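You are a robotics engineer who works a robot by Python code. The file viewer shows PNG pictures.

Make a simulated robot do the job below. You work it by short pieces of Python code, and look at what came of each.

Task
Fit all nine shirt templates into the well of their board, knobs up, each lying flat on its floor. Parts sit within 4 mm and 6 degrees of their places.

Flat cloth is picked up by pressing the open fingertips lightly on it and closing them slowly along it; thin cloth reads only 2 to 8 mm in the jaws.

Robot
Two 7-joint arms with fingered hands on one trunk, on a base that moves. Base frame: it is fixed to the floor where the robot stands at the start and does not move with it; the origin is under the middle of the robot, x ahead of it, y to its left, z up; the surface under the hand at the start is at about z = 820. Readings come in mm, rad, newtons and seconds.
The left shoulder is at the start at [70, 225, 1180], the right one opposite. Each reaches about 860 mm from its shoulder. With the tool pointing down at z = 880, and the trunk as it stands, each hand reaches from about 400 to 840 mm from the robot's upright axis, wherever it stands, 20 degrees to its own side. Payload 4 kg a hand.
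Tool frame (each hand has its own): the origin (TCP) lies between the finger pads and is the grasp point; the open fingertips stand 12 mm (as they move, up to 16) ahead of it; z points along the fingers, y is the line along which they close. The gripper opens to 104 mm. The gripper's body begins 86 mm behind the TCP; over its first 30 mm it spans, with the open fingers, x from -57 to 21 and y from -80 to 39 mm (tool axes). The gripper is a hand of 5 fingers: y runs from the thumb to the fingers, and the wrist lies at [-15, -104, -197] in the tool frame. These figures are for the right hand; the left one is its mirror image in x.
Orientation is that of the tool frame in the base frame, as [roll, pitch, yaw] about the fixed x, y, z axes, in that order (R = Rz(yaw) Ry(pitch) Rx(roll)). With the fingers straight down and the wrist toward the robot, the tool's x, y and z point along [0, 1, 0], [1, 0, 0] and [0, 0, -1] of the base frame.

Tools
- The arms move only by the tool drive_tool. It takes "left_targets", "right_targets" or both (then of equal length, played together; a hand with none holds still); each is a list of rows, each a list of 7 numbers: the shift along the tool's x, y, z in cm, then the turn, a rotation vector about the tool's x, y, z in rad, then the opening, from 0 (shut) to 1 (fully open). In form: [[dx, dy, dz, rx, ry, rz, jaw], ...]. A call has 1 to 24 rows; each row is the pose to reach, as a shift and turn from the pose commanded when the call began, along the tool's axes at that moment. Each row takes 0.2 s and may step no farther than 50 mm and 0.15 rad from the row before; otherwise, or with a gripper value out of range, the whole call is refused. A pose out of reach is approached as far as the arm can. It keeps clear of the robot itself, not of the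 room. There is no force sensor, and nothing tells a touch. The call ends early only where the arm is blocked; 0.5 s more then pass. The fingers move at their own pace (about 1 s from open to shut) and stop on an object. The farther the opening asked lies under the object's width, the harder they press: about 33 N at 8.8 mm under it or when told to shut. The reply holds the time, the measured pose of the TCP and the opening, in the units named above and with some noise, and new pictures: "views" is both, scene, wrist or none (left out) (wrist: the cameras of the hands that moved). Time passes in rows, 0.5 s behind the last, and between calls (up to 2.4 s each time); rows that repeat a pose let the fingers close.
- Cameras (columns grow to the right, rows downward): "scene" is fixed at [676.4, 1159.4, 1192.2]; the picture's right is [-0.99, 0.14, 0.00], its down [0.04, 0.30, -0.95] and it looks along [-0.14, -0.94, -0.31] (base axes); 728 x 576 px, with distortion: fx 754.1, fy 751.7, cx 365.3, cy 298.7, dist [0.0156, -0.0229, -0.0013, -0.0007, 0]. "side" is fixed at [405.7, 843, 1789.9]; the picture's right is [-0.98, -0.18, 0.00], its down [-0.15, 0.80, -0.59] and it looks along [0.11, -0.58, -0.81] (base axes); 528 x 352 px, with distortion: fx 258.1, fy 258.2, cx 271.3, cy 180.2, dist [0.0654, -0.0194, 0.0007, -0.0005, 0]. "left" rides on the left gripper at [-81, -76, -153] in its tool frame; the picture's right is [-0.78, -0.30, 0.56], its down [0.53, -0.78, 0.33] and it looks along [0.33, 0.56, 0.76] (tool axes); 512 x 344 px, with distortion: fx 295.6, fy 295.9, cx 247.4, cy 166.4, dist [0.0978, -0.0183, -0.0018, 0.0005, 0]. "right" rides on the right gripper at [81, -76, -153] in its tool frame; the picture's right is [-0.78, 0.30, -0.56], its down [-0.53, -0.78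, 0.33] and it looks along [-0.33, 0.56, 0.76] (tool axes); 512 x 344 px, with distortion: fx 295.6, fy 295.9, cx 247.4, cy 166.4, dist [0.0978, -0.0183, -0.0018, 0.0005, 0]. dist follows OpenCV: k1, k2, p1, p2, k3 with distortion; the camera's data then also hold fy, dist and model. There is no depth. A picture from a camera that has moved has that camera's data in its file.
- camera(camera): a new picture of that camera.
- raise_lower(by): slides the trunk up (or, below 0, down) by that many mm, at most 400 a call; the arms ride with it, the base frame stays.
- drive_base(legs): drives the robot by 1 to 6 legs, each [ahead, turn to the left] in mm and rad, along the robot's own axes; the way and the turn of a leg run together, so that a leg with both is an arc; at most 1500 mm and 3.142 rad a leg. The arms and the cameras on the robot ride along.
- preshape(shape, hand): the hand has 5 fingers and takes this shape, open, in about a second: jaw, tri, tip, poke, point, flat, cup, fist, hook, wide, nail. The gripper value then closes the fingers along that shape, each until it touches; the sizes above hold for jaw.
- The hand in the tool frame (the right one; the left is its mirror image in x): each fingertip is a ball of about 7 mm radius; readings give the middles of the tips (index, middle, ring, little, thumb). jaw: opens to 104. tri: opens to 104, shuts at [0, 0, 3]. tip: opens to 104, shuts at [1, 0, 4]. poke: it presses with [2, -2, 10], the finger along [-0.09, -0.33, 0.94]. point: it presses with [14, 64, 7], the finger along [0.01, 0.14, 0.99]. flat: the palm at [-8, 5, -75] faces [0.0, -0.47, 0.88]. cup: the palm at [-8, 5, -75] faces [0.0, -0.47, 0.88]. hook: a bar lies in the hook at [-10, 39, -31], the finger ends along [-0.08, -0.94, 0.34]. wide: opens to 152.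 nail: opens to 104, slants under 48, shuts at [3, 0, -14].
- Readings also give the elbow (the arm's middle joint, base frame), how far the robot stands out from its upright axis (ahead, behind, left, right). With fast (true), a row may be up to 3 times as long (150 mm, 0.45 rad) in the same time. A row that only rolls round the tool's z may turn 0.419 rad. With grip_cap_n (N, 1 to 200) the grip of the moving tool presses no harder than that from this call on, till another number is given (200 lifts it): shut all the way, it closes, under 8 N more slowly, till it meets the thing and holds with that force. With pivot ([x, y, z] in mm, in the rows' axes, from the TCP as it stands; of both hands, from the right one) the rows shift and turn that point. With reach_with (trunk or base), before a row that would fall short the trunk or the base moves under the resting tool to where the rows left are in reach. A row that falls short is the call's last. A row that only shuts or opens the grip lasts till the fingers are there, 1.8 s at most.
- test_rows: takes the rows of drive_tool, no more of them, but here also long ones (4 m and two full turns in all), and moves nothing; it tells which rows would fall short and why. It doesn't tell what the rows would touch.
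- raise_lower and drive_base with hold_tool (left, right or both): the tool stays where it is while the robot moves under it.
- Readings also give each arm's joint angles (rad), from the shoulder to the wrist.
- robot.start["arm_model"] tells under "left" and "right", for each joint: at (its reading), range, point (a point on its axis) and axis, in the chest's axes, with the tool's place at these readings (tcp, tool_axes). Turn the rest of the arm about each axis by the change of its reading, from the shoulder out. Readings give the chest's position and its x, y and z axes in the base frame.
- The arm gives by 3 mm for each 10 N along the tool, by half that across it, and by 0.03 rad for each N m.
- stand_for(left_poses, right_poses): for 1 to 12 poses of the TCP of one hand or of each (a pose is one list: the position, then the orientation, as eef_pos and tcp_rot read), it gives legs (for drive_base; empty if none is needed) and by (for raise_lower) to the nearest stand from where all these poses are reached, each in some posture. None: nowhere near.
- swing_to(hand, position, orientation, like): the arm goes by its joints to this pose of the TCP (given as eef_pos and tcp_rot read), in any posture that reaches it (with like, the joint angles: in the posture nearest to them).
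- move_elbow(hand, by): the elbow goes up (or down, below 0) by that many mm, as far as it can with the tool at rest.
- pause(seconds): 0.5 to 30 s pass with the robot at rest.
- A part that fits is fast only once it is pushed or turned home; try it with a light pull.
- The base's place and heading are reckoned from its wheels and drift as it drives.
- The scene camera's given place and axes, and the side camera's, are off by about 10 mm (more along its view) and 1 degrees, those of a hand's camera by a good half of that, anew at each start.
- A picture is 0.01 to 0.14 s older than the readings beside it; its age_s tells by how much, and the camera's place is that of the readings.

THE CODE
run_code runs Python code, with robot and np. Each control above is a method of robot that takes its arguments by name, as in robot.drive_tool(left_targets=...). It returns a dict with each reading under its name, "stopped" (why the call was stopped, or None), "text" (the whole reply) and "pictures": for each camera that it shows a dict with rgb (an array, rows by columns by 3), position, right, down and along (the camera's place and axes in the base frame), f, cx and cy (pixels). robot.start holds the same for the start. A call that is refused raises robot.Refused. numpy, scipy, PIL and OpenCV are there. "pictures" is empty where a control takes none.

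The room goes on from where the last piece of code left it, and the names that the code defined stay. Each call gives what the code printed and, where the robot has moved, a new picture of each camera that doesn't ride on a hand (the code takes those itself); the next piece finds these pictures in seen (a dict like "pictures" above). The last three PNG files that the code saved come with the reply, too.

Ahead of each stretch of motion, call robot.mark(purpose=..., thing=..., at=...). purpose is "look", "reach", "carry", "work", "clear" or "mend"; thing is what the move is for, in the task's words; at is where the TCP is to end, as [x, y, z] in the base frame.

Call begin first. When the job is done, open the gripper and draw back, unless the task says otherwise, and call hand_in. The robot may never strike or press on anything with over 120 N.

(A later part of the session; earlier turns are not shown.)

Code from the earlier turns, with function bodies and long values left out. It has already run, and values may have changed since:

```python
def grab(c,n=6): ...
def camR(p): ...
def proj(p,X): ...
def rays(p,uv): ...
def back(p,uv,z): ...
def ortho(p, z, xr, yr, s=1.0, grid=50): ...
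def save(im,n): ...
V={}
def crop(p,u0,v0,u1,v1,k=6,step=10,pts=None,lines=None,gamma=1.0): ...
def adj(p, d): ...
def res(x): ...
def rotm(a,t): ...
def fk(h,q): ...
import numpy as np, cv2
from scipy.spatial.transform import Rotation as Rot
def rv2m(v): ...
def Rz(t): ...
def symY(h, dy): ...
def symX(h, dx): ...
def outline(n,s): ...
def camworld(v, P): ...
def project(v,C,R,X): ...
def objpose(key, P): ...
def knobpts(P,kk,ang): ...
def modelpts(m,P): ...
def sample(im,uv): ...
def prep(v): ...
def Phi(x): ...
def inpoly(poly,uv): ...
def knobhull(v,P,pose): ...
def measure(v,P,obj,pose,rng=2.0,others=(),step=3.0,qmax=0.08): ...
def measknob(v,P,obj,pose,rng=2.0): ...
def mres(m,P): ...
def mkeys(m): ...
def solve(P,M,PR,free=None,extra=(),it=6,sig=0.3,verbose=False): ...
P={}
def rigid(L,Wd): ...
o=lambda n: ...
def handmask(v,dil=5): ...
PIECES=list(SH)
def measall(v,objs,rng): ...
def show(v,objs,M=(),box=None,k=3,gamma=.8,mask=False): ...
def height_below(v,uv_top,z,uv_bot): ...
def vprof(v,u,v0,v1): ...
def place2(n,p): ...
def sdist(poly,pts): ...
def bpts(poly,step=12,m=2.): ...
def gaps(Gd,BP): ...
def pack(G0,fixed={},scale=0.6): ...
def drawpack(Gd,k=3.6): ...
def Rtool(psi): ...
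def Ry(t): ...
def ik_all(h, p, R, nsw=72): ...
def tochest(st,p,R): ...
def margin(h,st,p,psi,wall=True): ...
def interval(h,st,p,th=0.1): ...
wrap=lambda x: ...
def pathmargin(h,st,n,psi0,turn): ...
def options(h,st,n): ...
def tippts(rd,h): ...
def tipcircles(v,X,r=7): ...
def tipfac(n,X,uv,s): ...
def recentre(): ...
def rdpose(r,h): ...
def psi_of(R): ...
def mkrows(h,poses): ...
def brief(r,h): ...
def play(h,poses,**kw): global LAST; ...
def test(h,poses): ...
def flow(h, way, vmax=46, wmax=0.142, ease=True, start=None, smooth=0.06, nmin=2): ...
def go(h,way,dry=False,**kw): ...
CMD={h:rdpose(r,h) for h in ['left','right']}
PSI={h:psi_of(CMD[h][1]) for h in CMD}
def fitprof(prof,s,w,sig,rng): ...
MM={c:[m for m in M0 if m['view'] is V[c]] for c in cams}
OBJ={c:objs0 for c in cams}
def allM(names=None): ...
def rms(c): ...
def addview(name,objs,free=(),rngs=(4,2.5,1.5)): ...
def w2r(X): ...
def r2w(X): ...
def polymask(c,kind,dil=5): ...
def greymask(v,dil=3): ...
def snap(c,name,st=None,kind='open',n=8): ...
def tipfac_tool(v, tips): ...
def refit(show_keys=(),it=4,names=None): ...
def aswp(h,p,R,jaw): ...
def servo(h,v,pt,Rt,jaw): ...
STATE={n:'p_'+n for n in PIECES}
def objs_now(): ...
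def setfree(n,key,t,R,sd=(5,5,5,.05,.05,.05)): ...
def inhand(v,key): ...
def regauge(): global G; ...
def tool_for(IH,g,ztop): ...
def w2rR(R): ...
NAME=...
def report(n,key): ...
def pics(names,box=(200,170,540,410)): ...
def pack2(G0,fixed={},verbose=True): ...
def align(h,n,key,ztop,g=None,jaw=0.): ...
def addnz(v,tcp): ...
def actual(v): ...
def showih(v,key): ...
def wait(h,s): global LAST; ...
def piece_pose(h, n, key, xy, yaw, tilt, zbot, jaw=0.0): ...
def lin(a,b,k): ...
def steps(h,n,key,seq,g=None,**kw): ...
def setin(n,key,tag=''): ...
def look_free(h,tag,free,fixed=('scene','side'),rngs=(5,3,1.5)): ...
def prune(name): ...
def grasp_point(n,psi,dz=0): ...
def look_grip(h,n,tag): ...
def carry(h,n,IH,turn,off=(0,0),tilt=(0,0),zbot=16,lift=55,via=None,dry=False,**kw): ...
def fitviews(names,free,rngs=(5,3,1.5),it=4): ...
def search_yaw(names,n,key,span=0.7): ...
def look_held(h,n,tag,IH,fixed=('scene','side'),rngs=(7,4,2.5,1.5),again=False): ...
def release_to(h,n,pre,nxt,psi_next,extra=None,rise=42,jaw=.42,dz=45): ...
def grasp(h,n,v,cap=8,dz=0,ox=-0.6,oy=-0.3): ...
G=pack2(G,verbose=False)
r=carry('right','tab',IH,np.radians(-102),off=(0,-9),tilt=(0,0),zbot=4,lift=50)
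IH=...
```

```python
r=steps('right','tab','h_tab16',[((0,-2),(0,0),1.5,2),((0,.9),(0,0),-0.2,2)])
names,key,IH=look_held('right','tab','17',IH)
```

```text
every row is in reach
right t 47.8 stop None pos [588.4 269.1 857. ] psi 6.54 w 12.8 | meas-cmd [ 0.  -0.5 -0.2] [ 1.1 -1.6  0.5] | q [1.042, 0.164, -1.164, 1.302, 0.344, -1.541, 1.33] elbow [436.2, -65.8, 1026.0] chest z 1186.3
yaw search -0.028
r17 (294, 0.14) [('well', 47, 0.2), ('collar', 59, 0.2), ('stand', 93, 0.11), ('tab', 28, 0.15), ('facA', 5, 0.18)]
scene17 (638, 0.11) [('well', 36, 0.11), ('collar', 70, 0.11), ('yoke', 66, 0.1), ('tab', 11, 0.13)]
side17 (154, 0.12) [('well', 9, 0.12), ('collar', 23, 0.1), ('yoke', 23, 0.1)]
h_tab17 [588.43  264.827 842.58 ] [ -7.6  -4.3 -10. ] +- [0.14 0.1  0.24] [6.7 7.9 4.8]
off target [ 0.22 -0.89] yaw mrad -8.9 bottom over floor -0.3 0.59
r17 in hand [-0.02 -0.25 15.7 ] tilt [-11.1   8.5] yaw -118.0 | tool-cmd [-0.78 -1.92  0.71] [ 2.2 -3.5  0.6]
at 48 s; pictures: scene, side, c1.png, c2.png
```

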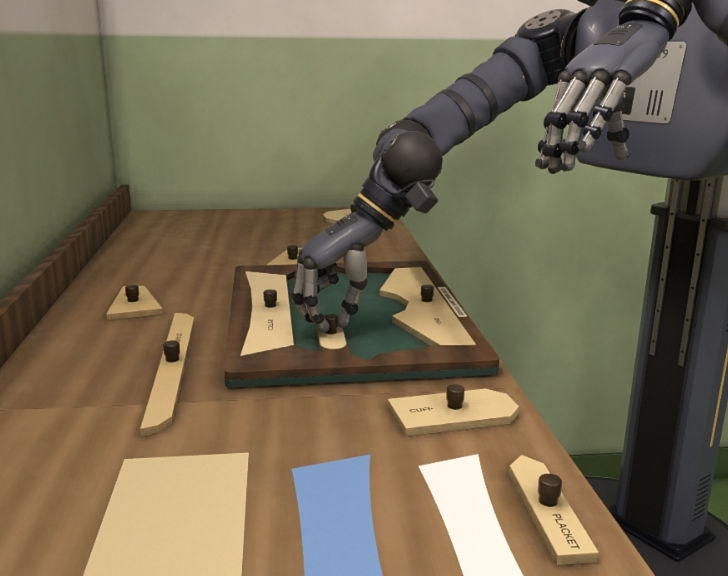

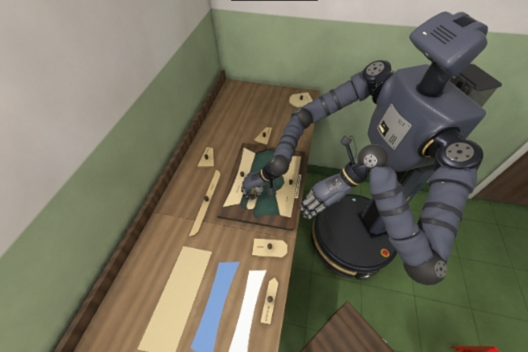

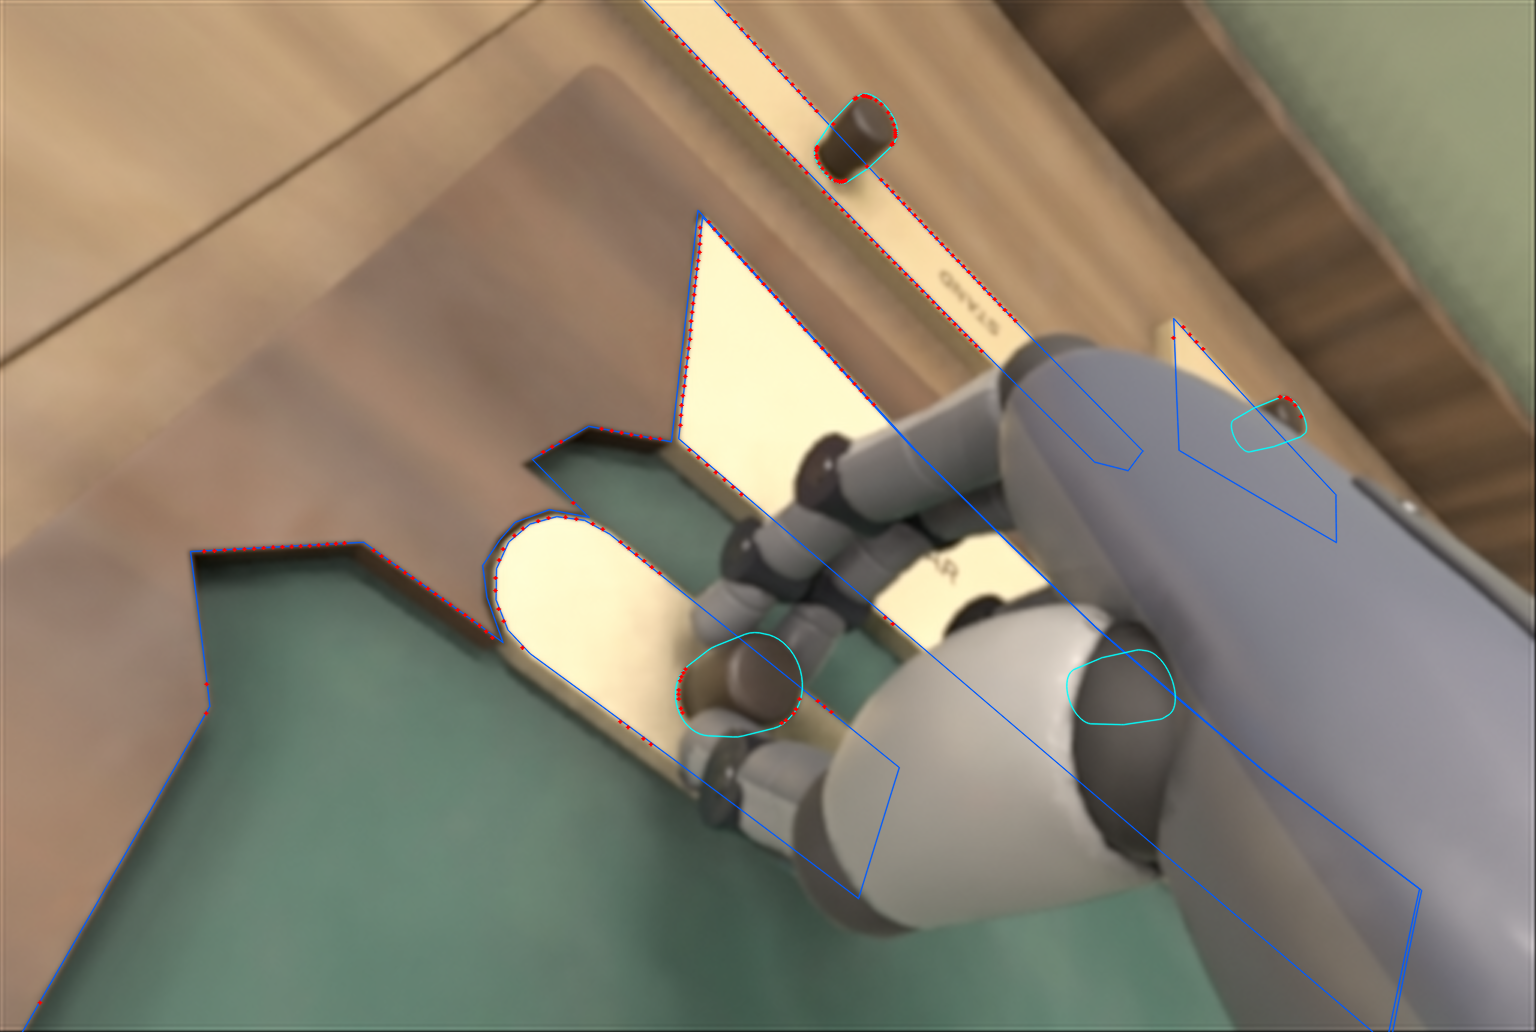

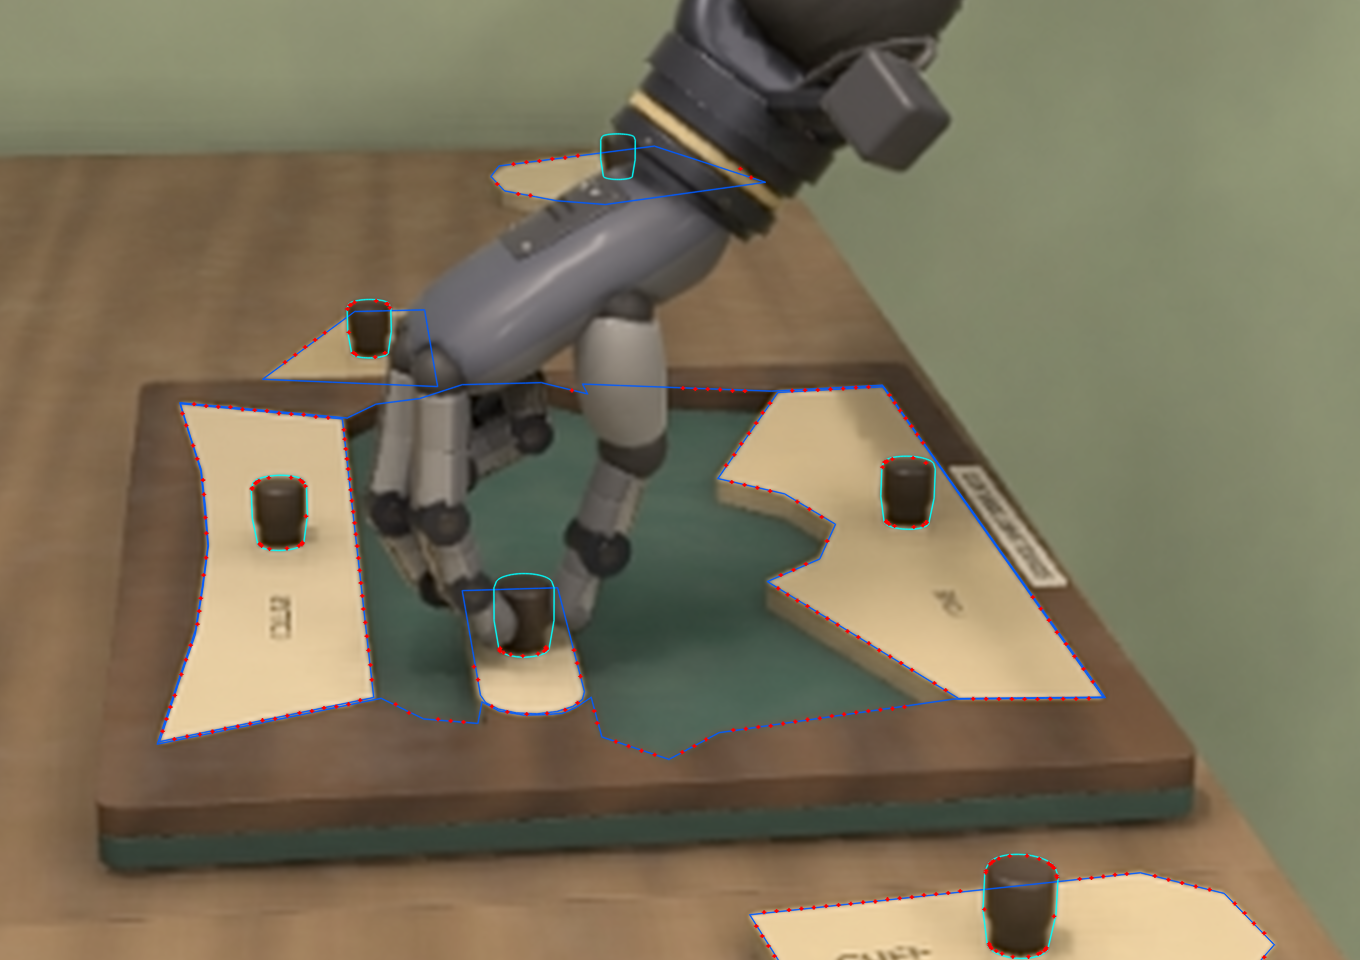

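```python
cur=(*CMD['right'],0.)
pre=lin(cur,piece_pose('right','tab','h_tab17',G['tab'][:2]+[-0.1,0.9],G['tab'][2]-.002,P['h_tab17'][3:5],0.1),1)
r=release_to('right','tab',pre,'facB',np.radians(-42))
setin('tab','h_tab17')
if r:
    names=look_free('right','18',['p_tab_in']); print(P['p_tab_in']-G['tab'],P['n_r18']); pics(names)
```

```text
every row is in reach
right t 48.2 stop None pos [588.7 270.  858. ] psi 7.06 w 12.8 | meas-cmd [ 0.7 -1.4  0.8] [ 2.1 -1.5  2.6] | q [1.044, 0.161, -1.166, 1.299, 0.344, -1.536, 1.325] elbow [437.1, -65.8, 1028.3] chest z 1186.3
right t 49.7 stop None pos [587.2 271.5 857. ] psi 7.06 w 31.8 | meas-cmd [-0.8  0.1 -0.2] [ 2.1 -1.5  2.6] | q [1.042, 0.161, -1.166, 1.297, 0.344, -1.534, 1.325] elbow [437.1, -63.9, 1024.5] chest z 1186.2
11 rows
every row is in reach
right t 52.4 stop None pos [ 621.1 -125.   894.4] psi -41.93 w 43.4 | meas-cmd [-1.3 -1.3  0.9] [2.4 2.7 1.2] | q [0.691, 1.014, -0.764, 1.953, 0.545, -1.92, 1.775] elbow [407.5, -348.7, 1050.0] chest z 1183.2
r18 (160, 0.11) [('facB', 122, 0.11)]
scene18 (706, 0.11) [('well', 54, 0.1), ('collar', 70, 0.11), ('yoke', 66, 0.09), ('tab', 19, 0.14)]
side18 (176, 0.11) [('well', 11, 0.1), ('collar', 32, 0.09), ('yoke', 30, 0.14), ('tab', 3, 0.18)]
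p_tab_in [588.196 266.722  -0.002] [] +- [0.13 0.41 0.01] []
[-0.016  1.003 -0.001] [ 0.188 -0.726  0.307 -0.     0.001 -0.001]
at 52 s; pictures: scene, side, c1.png, c2.png
```

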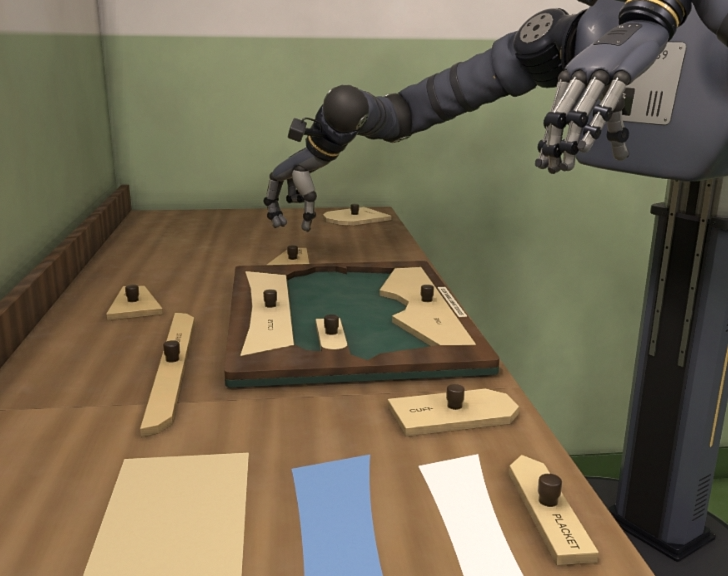

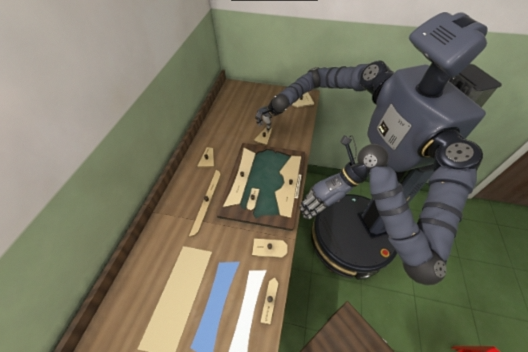

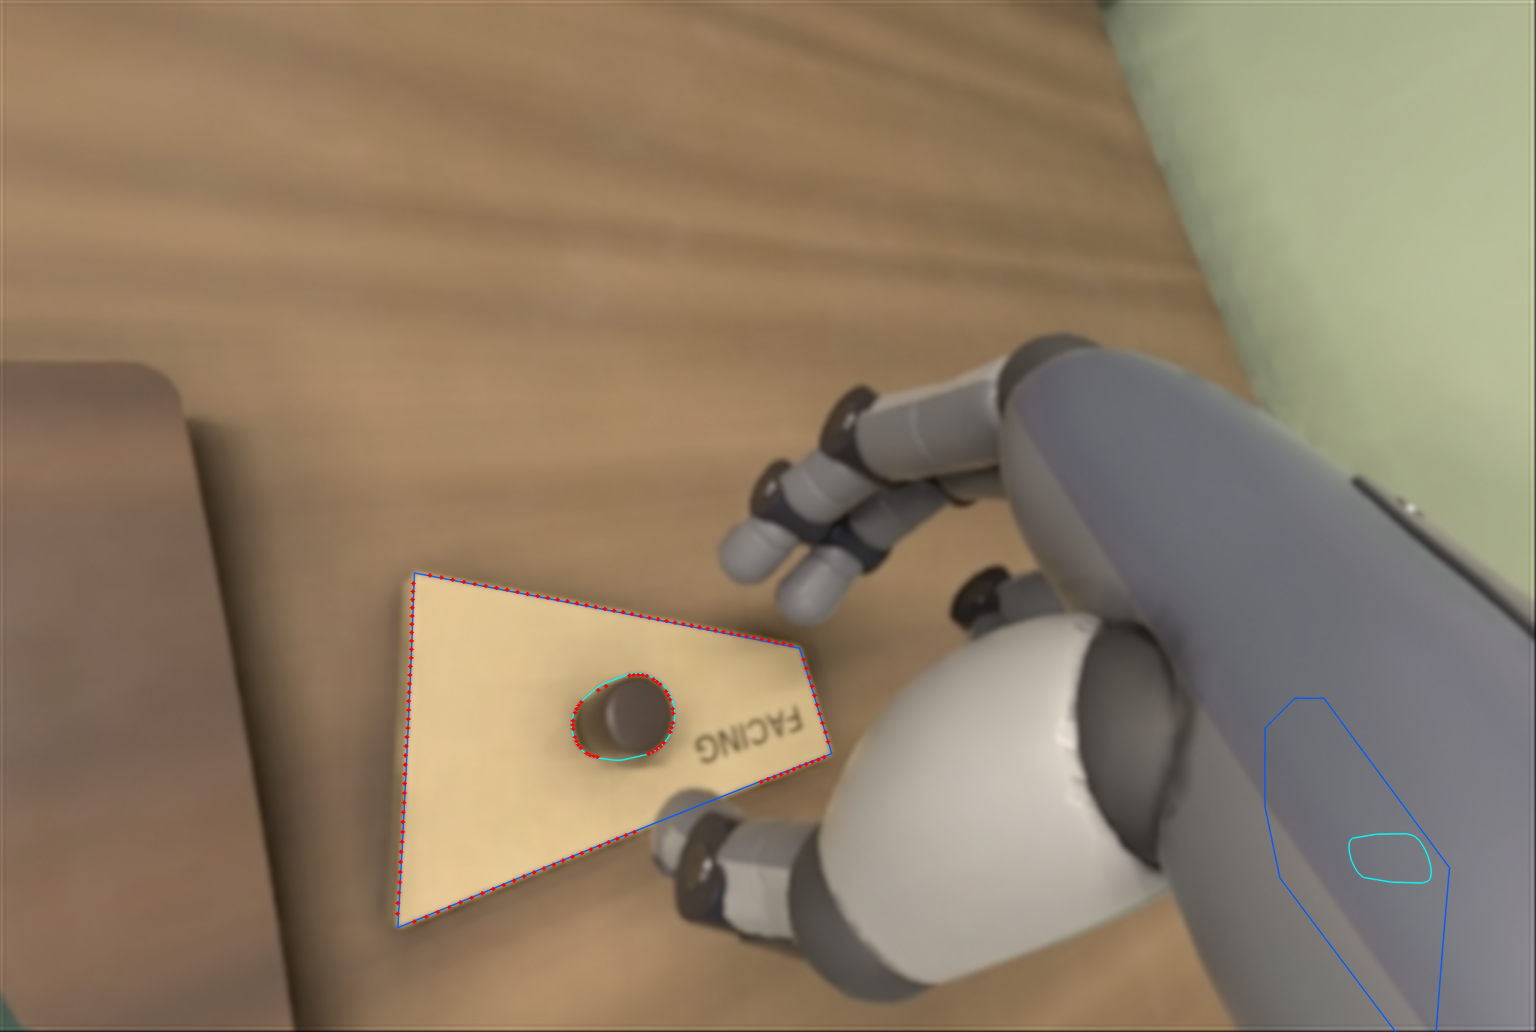

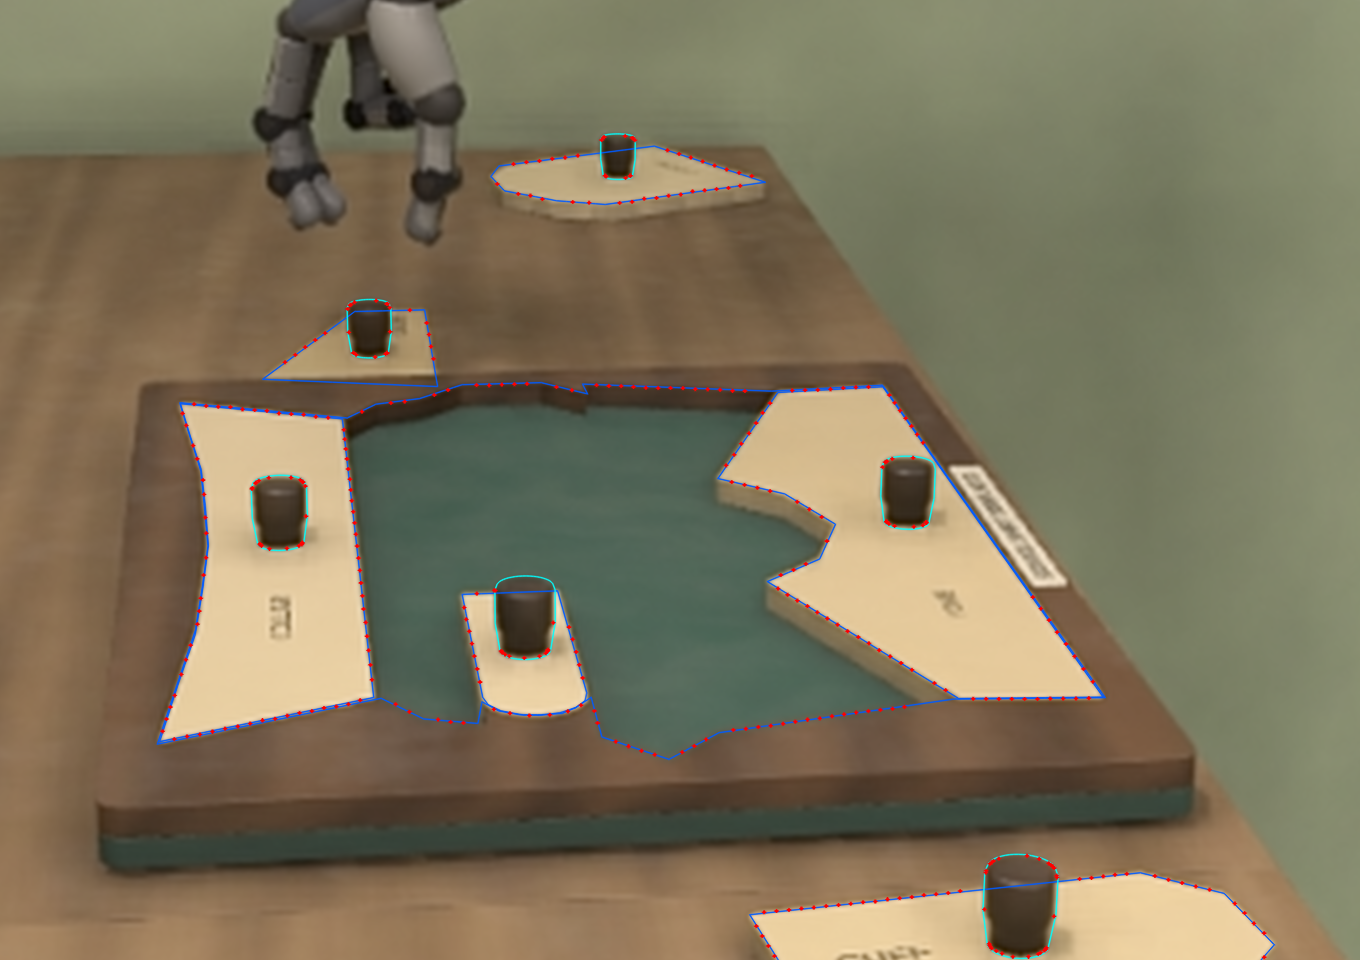

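```python
prune('scene18'); prune('side18')
for c in ['scene17','side17','scene16','side16','side4','side6','side7']: MM.pop(c,None)
sd=refit(['H','p_facB','s_facB','p_well'],it=3)
r=grasp('right','facB',V['r18'])
IH=look_grip('right','facB','19')
G=pack2(G,verbose=False); print(G['facB'])
if abs(IH[0][0])<1.5 and 8<r['right_gripper_width']<16:
    r=carry('right','facB',IH,np.radians(181),off=(-.5,1.5),tilt=(0,0),zbot=13.5,lift=52)
    if r:
        print(r['right_fingertips']); names,key,IH=look_held('right','facB','20',IH)
```

```text
H [821.169   9.17  833.13  842.36 ] +- [0.42 0.08 0.41 0.41]
p_facB [ 620.926 -126.824    3.12 ] +- [0.48 0.67 0.02]
s_facB [ 27.22  -54.494  26.529  70.926  -5.759  70.791 -46.393 -37.611] +- [1.02 0.54 1.32 0.58 1.32 0.34 0.72 0.88]
p_well [556.99  155.334   0.003] +- [0.64 0.84 0.  ]
shift [  1.3   2.  -46. ]
every row is in reach
right t 55.5 stop None pos [ 622.3 -124.   847.1] psi -41.76 w 11.9 | meas-cmd [-1.4 -2.3 -0.4] [ 1.6 -1.5  4.2] | q [0.62, 0.981, -0.803, 1.895, 0.466, -1.829, 1.81] elbow [402.7, -344.1, 1035.8] chest z 1183.2
[[9.4, 9.9, 4.2], [-9.3, 13.3, 3.7], [-25.0, -7.0, -60.6], [-36.0, -8.4, -67.6], [0.7, -14.8, 3.2]]
r19 (101, 0.09) [('facB', 87, 0.09)]
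h_facB19 [ 619.433 -126.649  830.188] [  -0.9    0.1 3099.1] +- [0.89 0.9  0.85] [5.4 9.4 3.2]
moved [-1.492  0.174] z -0.15075878836930734 yaw -0.0207630403719139
r19 in hand [-1.11 -0.35 17.37] tilt [-1.5  3.5] yaw -2448.1 | tool-cmd [-1.65 -1.03 -0.29] [-1.  -1.1  3.2]
[509.211  27.627  -0.005]
27 rows
every row is in reach
right t 61.7 stop None pos [509.2  30.5 872.7] psi 140.34 w 11.7 | meas-cmd [ 0.7 -0.6 -0.1] [1.6 2.8 0.5] | q [0.894, 0.857, -0.951, 1.625, 1.787, -1.511, -1.342] elbow [442.9, -291.6, 1049.7] chest z 1184.1
[[8.1, 10.7, 3.3], [-8.3, 13.0, 4.1], [-25.6, -4.6, -65.1], [-36.8, -4.4, -69.7], [0.7, -14.8, 3.2]]
yaw search 0.02
r20 (179, 0.2) [('well', 19, 0.41), ('yoke', 47, 0.22), ('cuff', 10, 0.1), ('placket', 10, 0.19), ('facB', 70, 0.19)]
scene20 (657, 0.11) [('well', 40, 0.11), ('collar', 70, 0.11), ('yoke', 60, 0.1), ('tab', 19, 0.12), ('facB', 18, 0.21)]
side20 (167, 0.12) [('well', 7, 0.1), ('collar', 32, 0.08), ('yoke', 25, 0.15), ('tab', 3, 0.17), ('facB', 4, 0.24)]
h_facB20 [508.782  28.191 855.698] [ -5.2  12.8 -29.3] +- [0.11 0.12 0.14] [3.1 5.8 1.9]
off target [-0.43  0.56] yaw mrad -24.0 bottom over floor 12.67 14.19
r20 in hand [-1.56 -0.19 18.44] tilt [10.5 -1.3] yaw -2472.0 | tool-cmd [-0.06 -1.41  0.97] [ 0.9  1.4 -0.3]
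at 62 s; pictures: scene, side, c1.png, c2.png
```

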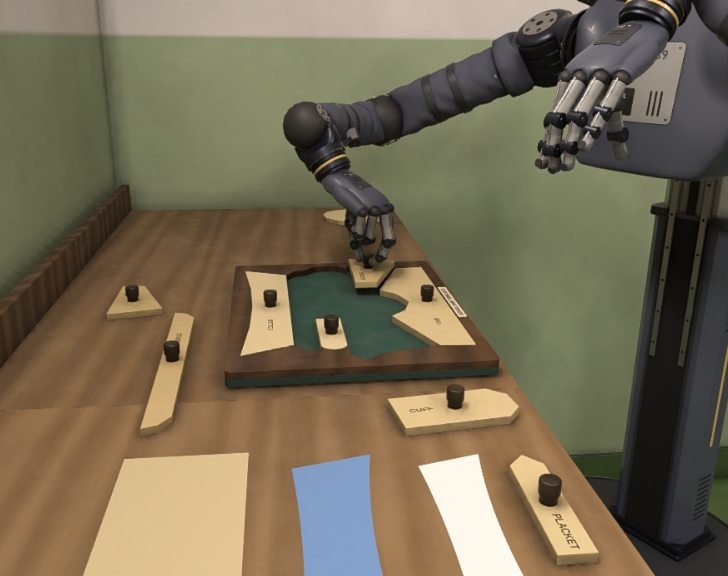

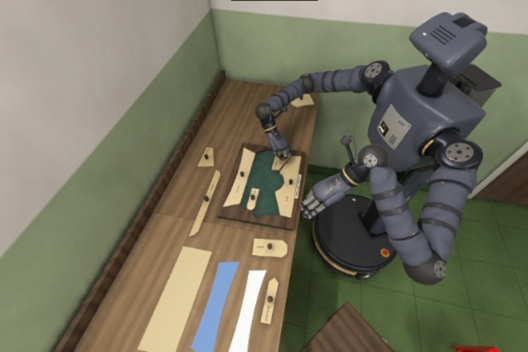

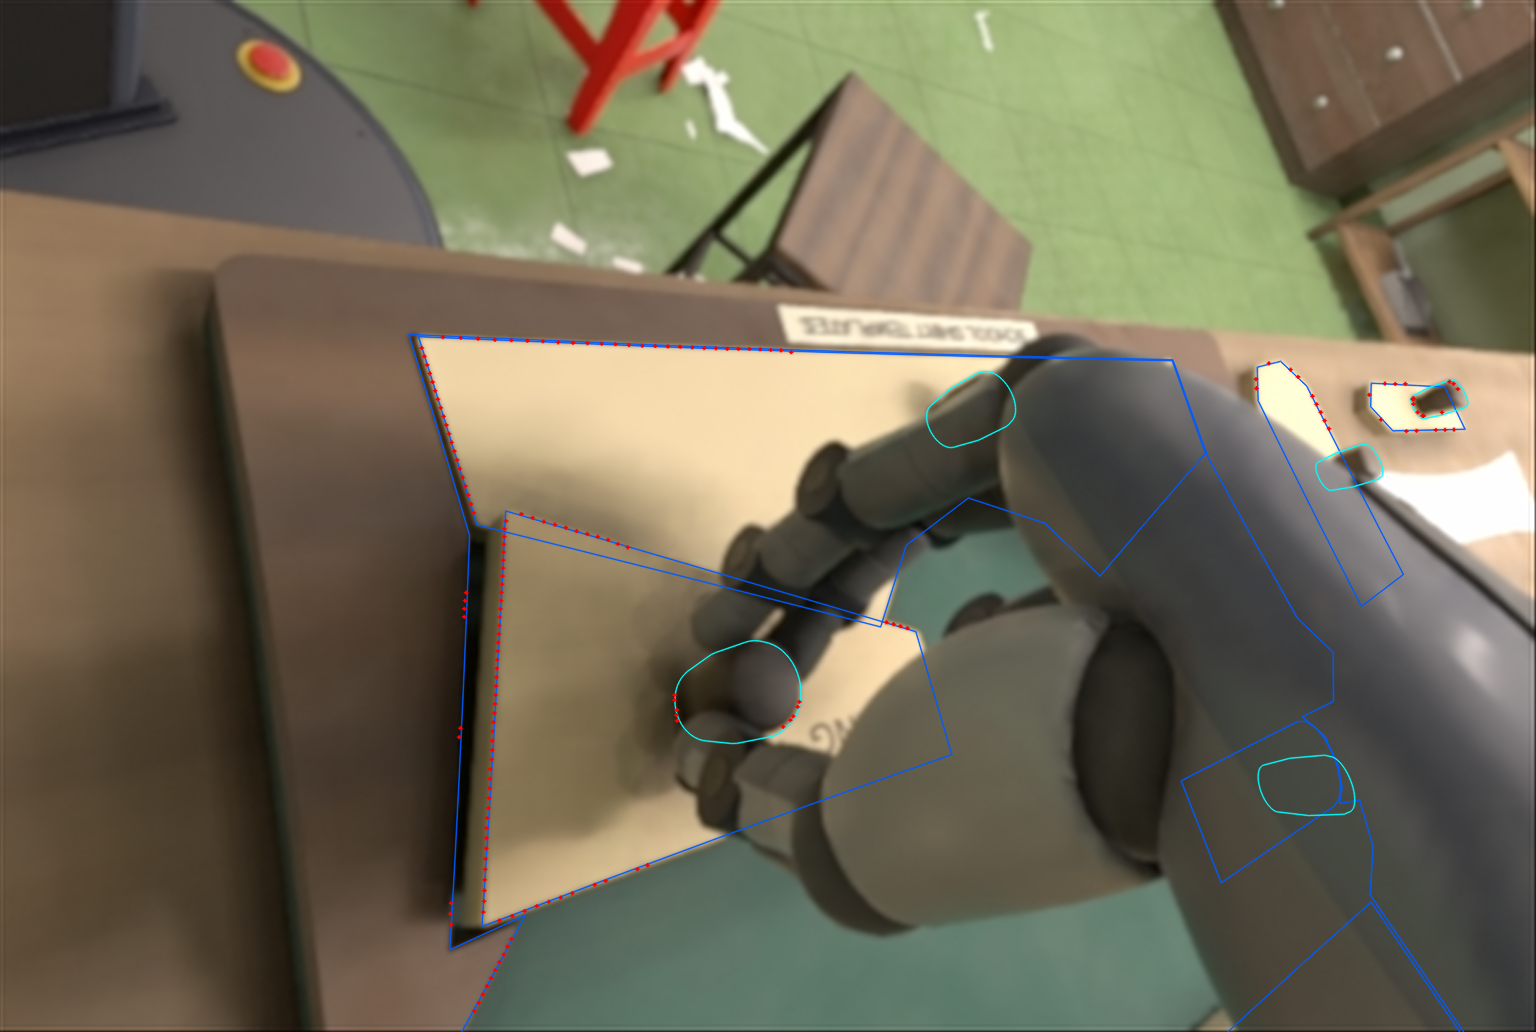

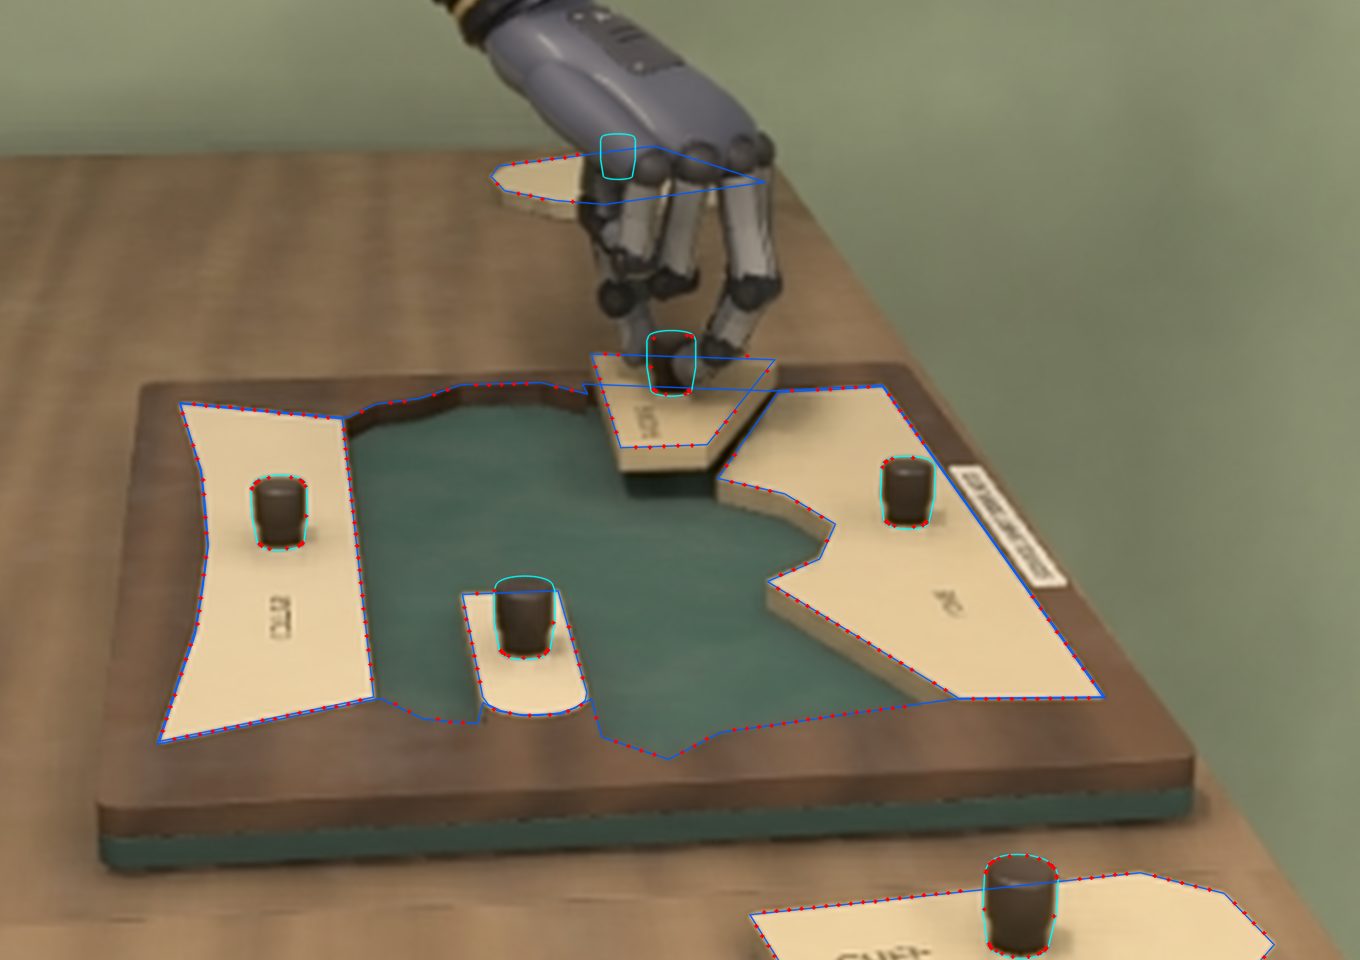

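```python
def clearance(n,g):
    me=place2(n,g); pts=np.vstack([me,bpts(me,3,.5)]); wl=place2('well',P['p_well'])
    out={'well':round(float(min((-sdist(wl,pts)).min(),sdist(me,wl).min())),2)}
    for k in PIECES:
        if k!=n and '_in' in STATE[k]:
            o_=place2(k,P[STATE[k]]); d=min(sdist(o_,pts).min(),sdist(me,o_).min())
            if d<8: out[k]=round(float(d),2)
    return out
for off in [(0,0,0),(-.5,1.5,0),(-.7,1.0,0),(-1.2,-.3,0)]: print(off,clearance('facB',G['facB']+off))
r=steps('right','facB','h_facB20',[((-.6,1.3),(0,0),11,2),((-.6,1.3),(0,0),3,2),((-1.3,-.6),(0,0),-0.2,2)])
names,key,IH=look_held('right','facB','21',IH); print(clearance('facB',P[key][[0,1,5]]))
```

```text
(0, 0, 0) {'well': 1.17, 'yoke': 3.18}
(-0.5, 1.5, 0) {'well': 1.67, 'yoke': 2.18}
(-0.7, 1.0, 0) {'well': 1.87, 'yoke': 2.17}
(-1.2, -0.3, 0) {'well': 0.63, 'yoke': 2.17}
every row is in reach
right t 63.3 stop None pos [507.   30.8 860. ] psi 141.77 w 11.3 | meas-cmd [-0.4  1.   0.8] [ 5.  -2.1  1.4] | q [0.873, 0.853, -0.958, 1.621, 1.765, -1.496, -1.386] elbow [436.1, -291.4, 1042.4] chest z 1184.1
yaw search -0.052
r21 (171, 0.17) [('well', 16, 0.62), ('yoke', 54, 0.12), ('cuff', 11, 0.1), ('placket', 12, 0.16), ('facB', 54, 0.15)]
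scene21 (656, 0.11) [('well', 40, 0.11), ('collar', 70, 0.11), ('yoke', 64, 0.21), ('tab', 19, 0.12), ('facB', 14, 0.19)]
side21 (170, 0.12) [('well', 7, 0.11), ('collar', 32, 0.08), ('yoke', 28, 0.24), ('tab', 3, 0.18), ('facB', 4, 0.21)]
h_facB21 [507.456  28.733 842.053] [ -4.   -9.2 -15.4] +- [0.14 0.16 0.19] [ 4.  10.1  3.5]
off target [-1.75  1.11] yaw mrad -10.1 bottom over floor -0.58 0.22
r21 in hand [-2.01  0.73 18.65] tilt [12.   5.8] yaw -2484.6 | tool-cmd [-0.14 -0.66  1.12] [ 2.4 -3.1  2.3]
{'well': 1.64, 'yoke': 0.63}
at 63 s; pictures: scene, side, c1.png, c2.png
```

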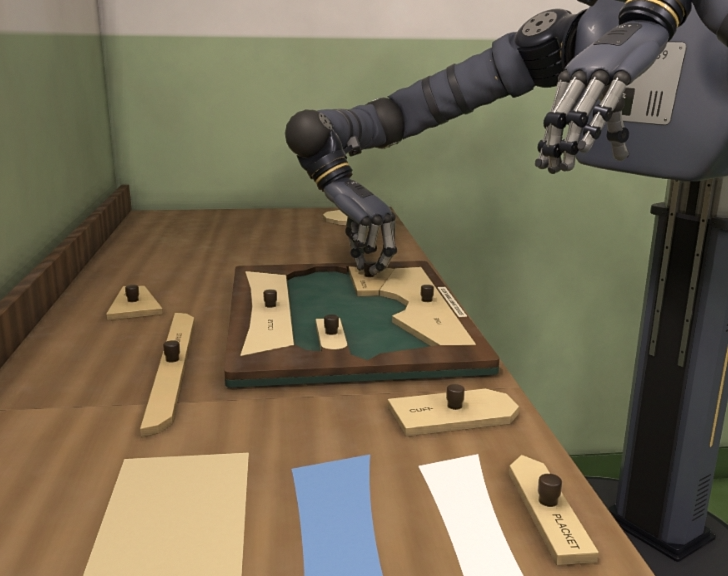

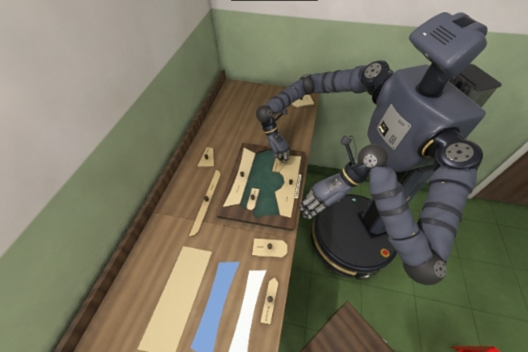

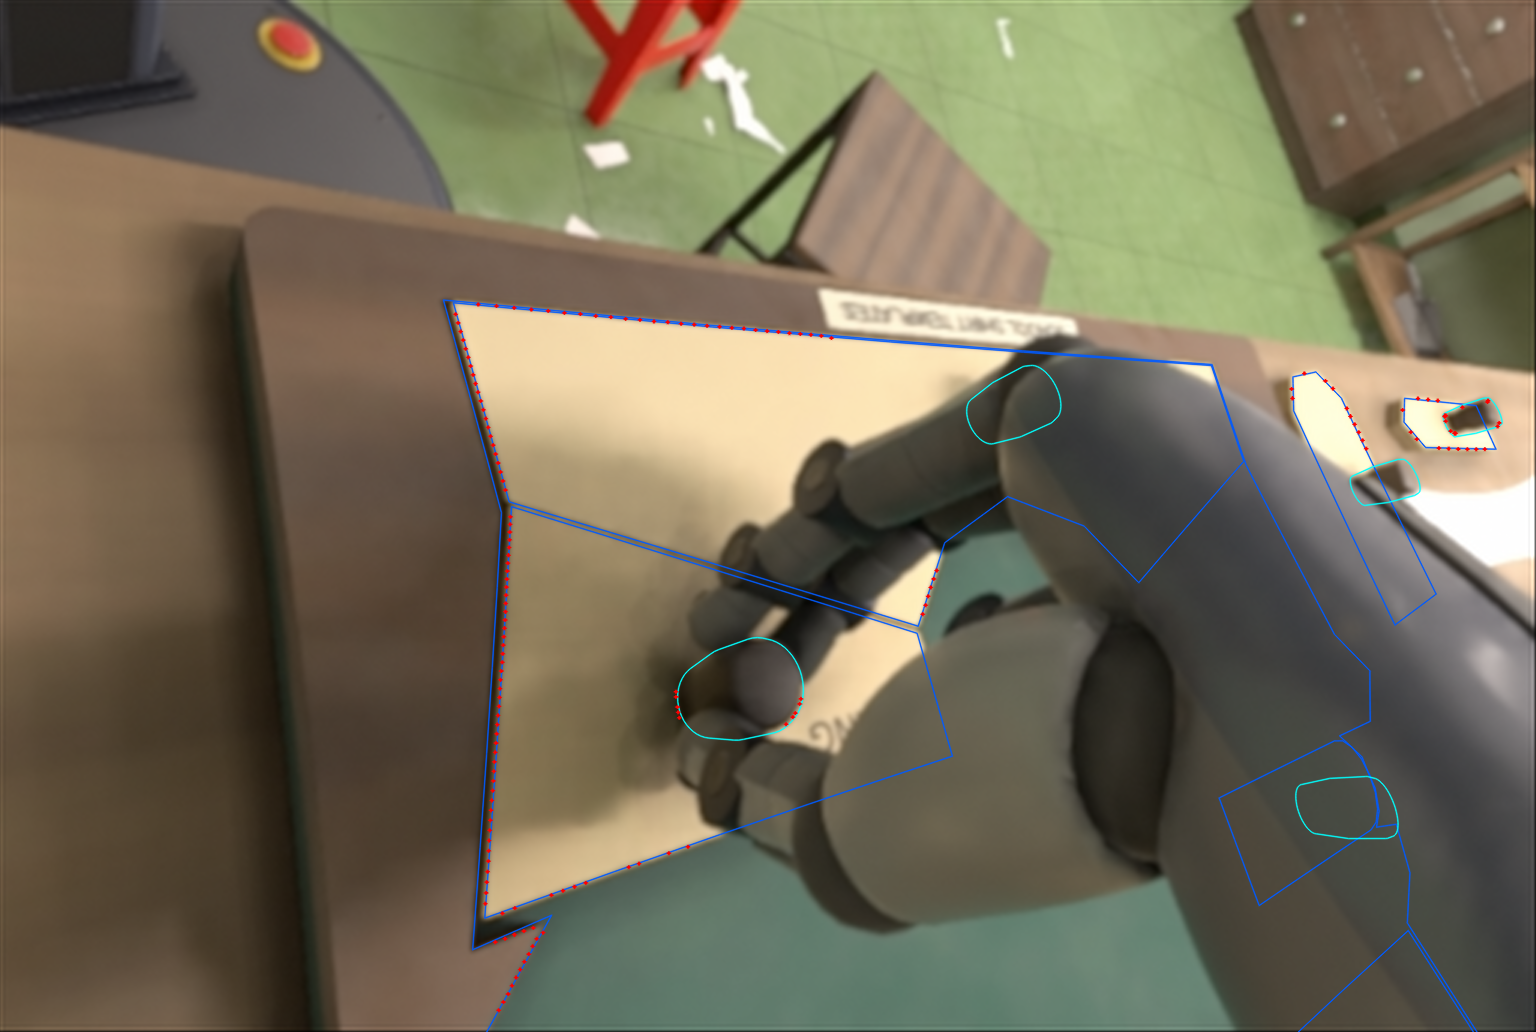

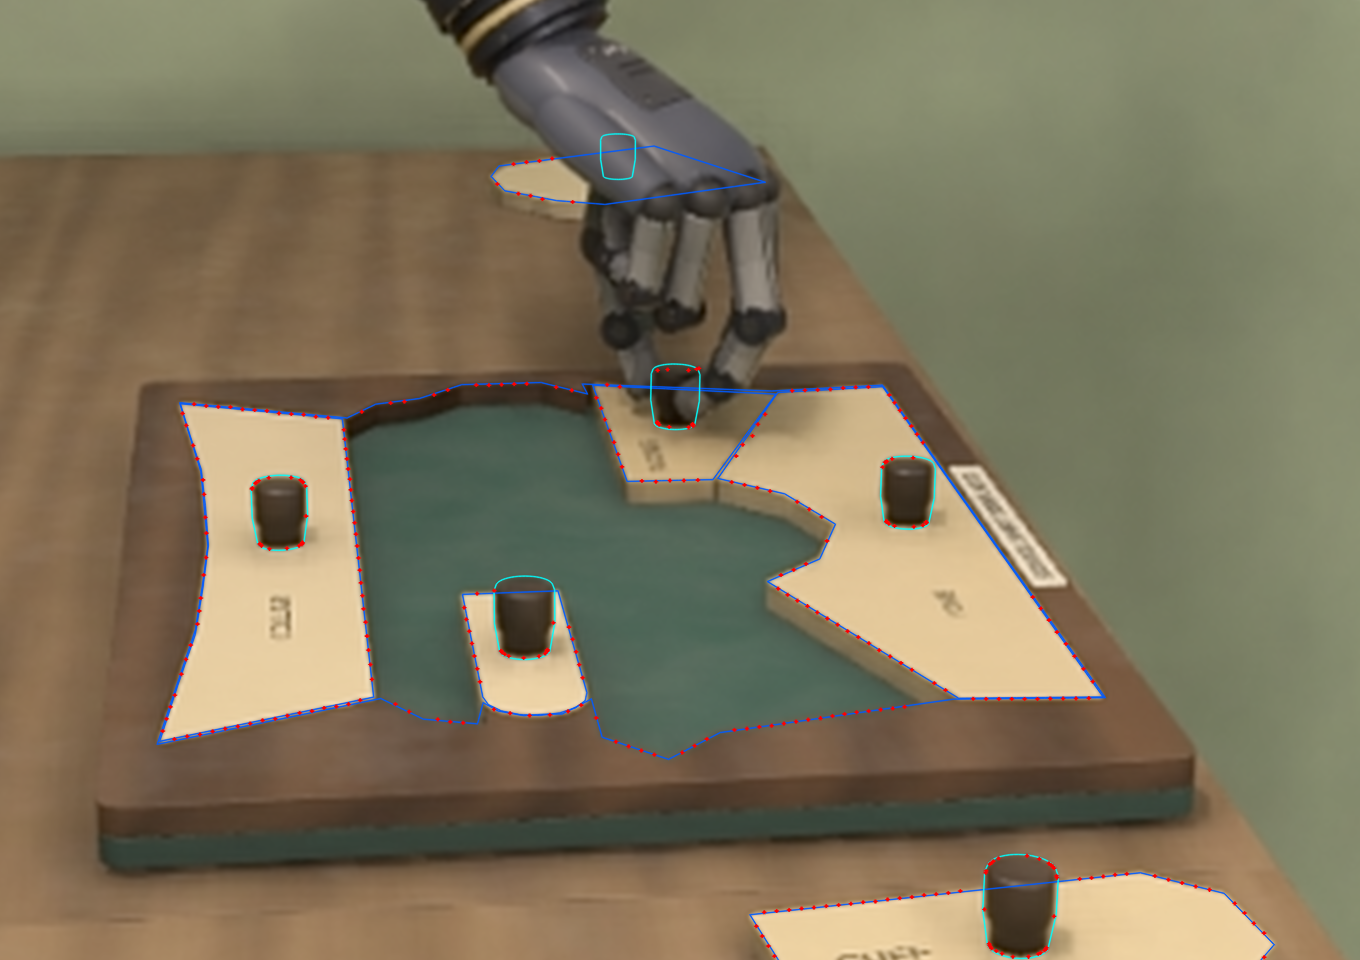

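```python
cur=(*CMD['right'],0.)
pre=lin(cur,piece_pose('right','facB','h_facB21',G['facB'][:2]+[-1.3,-0.9],G['facB'][2],P['h_facB21'][3:5],-0.1),1)
print([round(float(pathmargin('right',(1,-1,.483,1183),'pocket',np.radians(a),np.radians(154))),2) for a in(-30,-20,-10,0,10,20)])
r=release_to('right','facB',pre,'pocket',np.radians(-15))
setin('facB','h_facB21')
if r:
    names=look_free('right','22',['p_facB_in']); print(P['p_facB_in']-G['facB'],P['n_r22']); pics(names)
```

```text
[0.18, 0.24, 0.28, 0.29, 0.31, 0.32]
every row is in reach
right t 63.8 stop None pos [507.   28.2 859.2] psi 142.35 w 11.3 | meas-cmd [-0.9  0.4 -0.2] [ 6.5 -0.4  1.3] | q [0.871, 0.857, -0.958, 1.623, 1.77, -1.501, -1.396] elbow [436.1, -293.6, 1044.3] chest z 1184.1
right t 65.3 stop None pos [507.1  28.7 858.8] psi 142.23 w 30.8 | meas-cmd [-0.8  0.9 -0.6] [ 5.7  0.3 -0.7] | q [0.871, 0.857, -0.958, 1.623, 1.768, -1.501, -1.395] elbow [434.8, -293.9, 1046.8] chest z 1184.1
21 rows
every row is in reach
right t 70.1 stop None pos [ 473.7 -470.8  892.8] psi -15.0 w 42.7 | meas-cmd [ 0.3 -1.9 -0.5] [-3.1  0.2  0. ] | q [0.276, 2.265, -1.517, 2.054, 2.524, 0.272, -0.227] elbow [243.3, -429.0, 1373.9] chest z 1184.6
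r22 (157, 0.31) [('pocket', 121, 0.55)]
scene22 (695, 0.11) [('well', 40, 0.11), ('collar', 70, 0.11), ('yoke', 59, 0.1), ('tab', 19, 0.12), ('facB', 18, 0.15)]
side22 (174, 0.12) [('well', 8, 0.11), ('collar', 32, 0.08), ('yoke', 28, 0.27), ('tab', 3, 0.18), ('facB', 5, 0.22)]
p_facB_in [506.762  27.315  -0.008] [] +- [0.21 0.49 0.01] []
[-2.449 -0.311 -0.003] [ 1.43  -0.467 -1.576 -0.006 -0.    -0.   ]
at 70 s; pictures: scene, side, c1.png, c2.png
```

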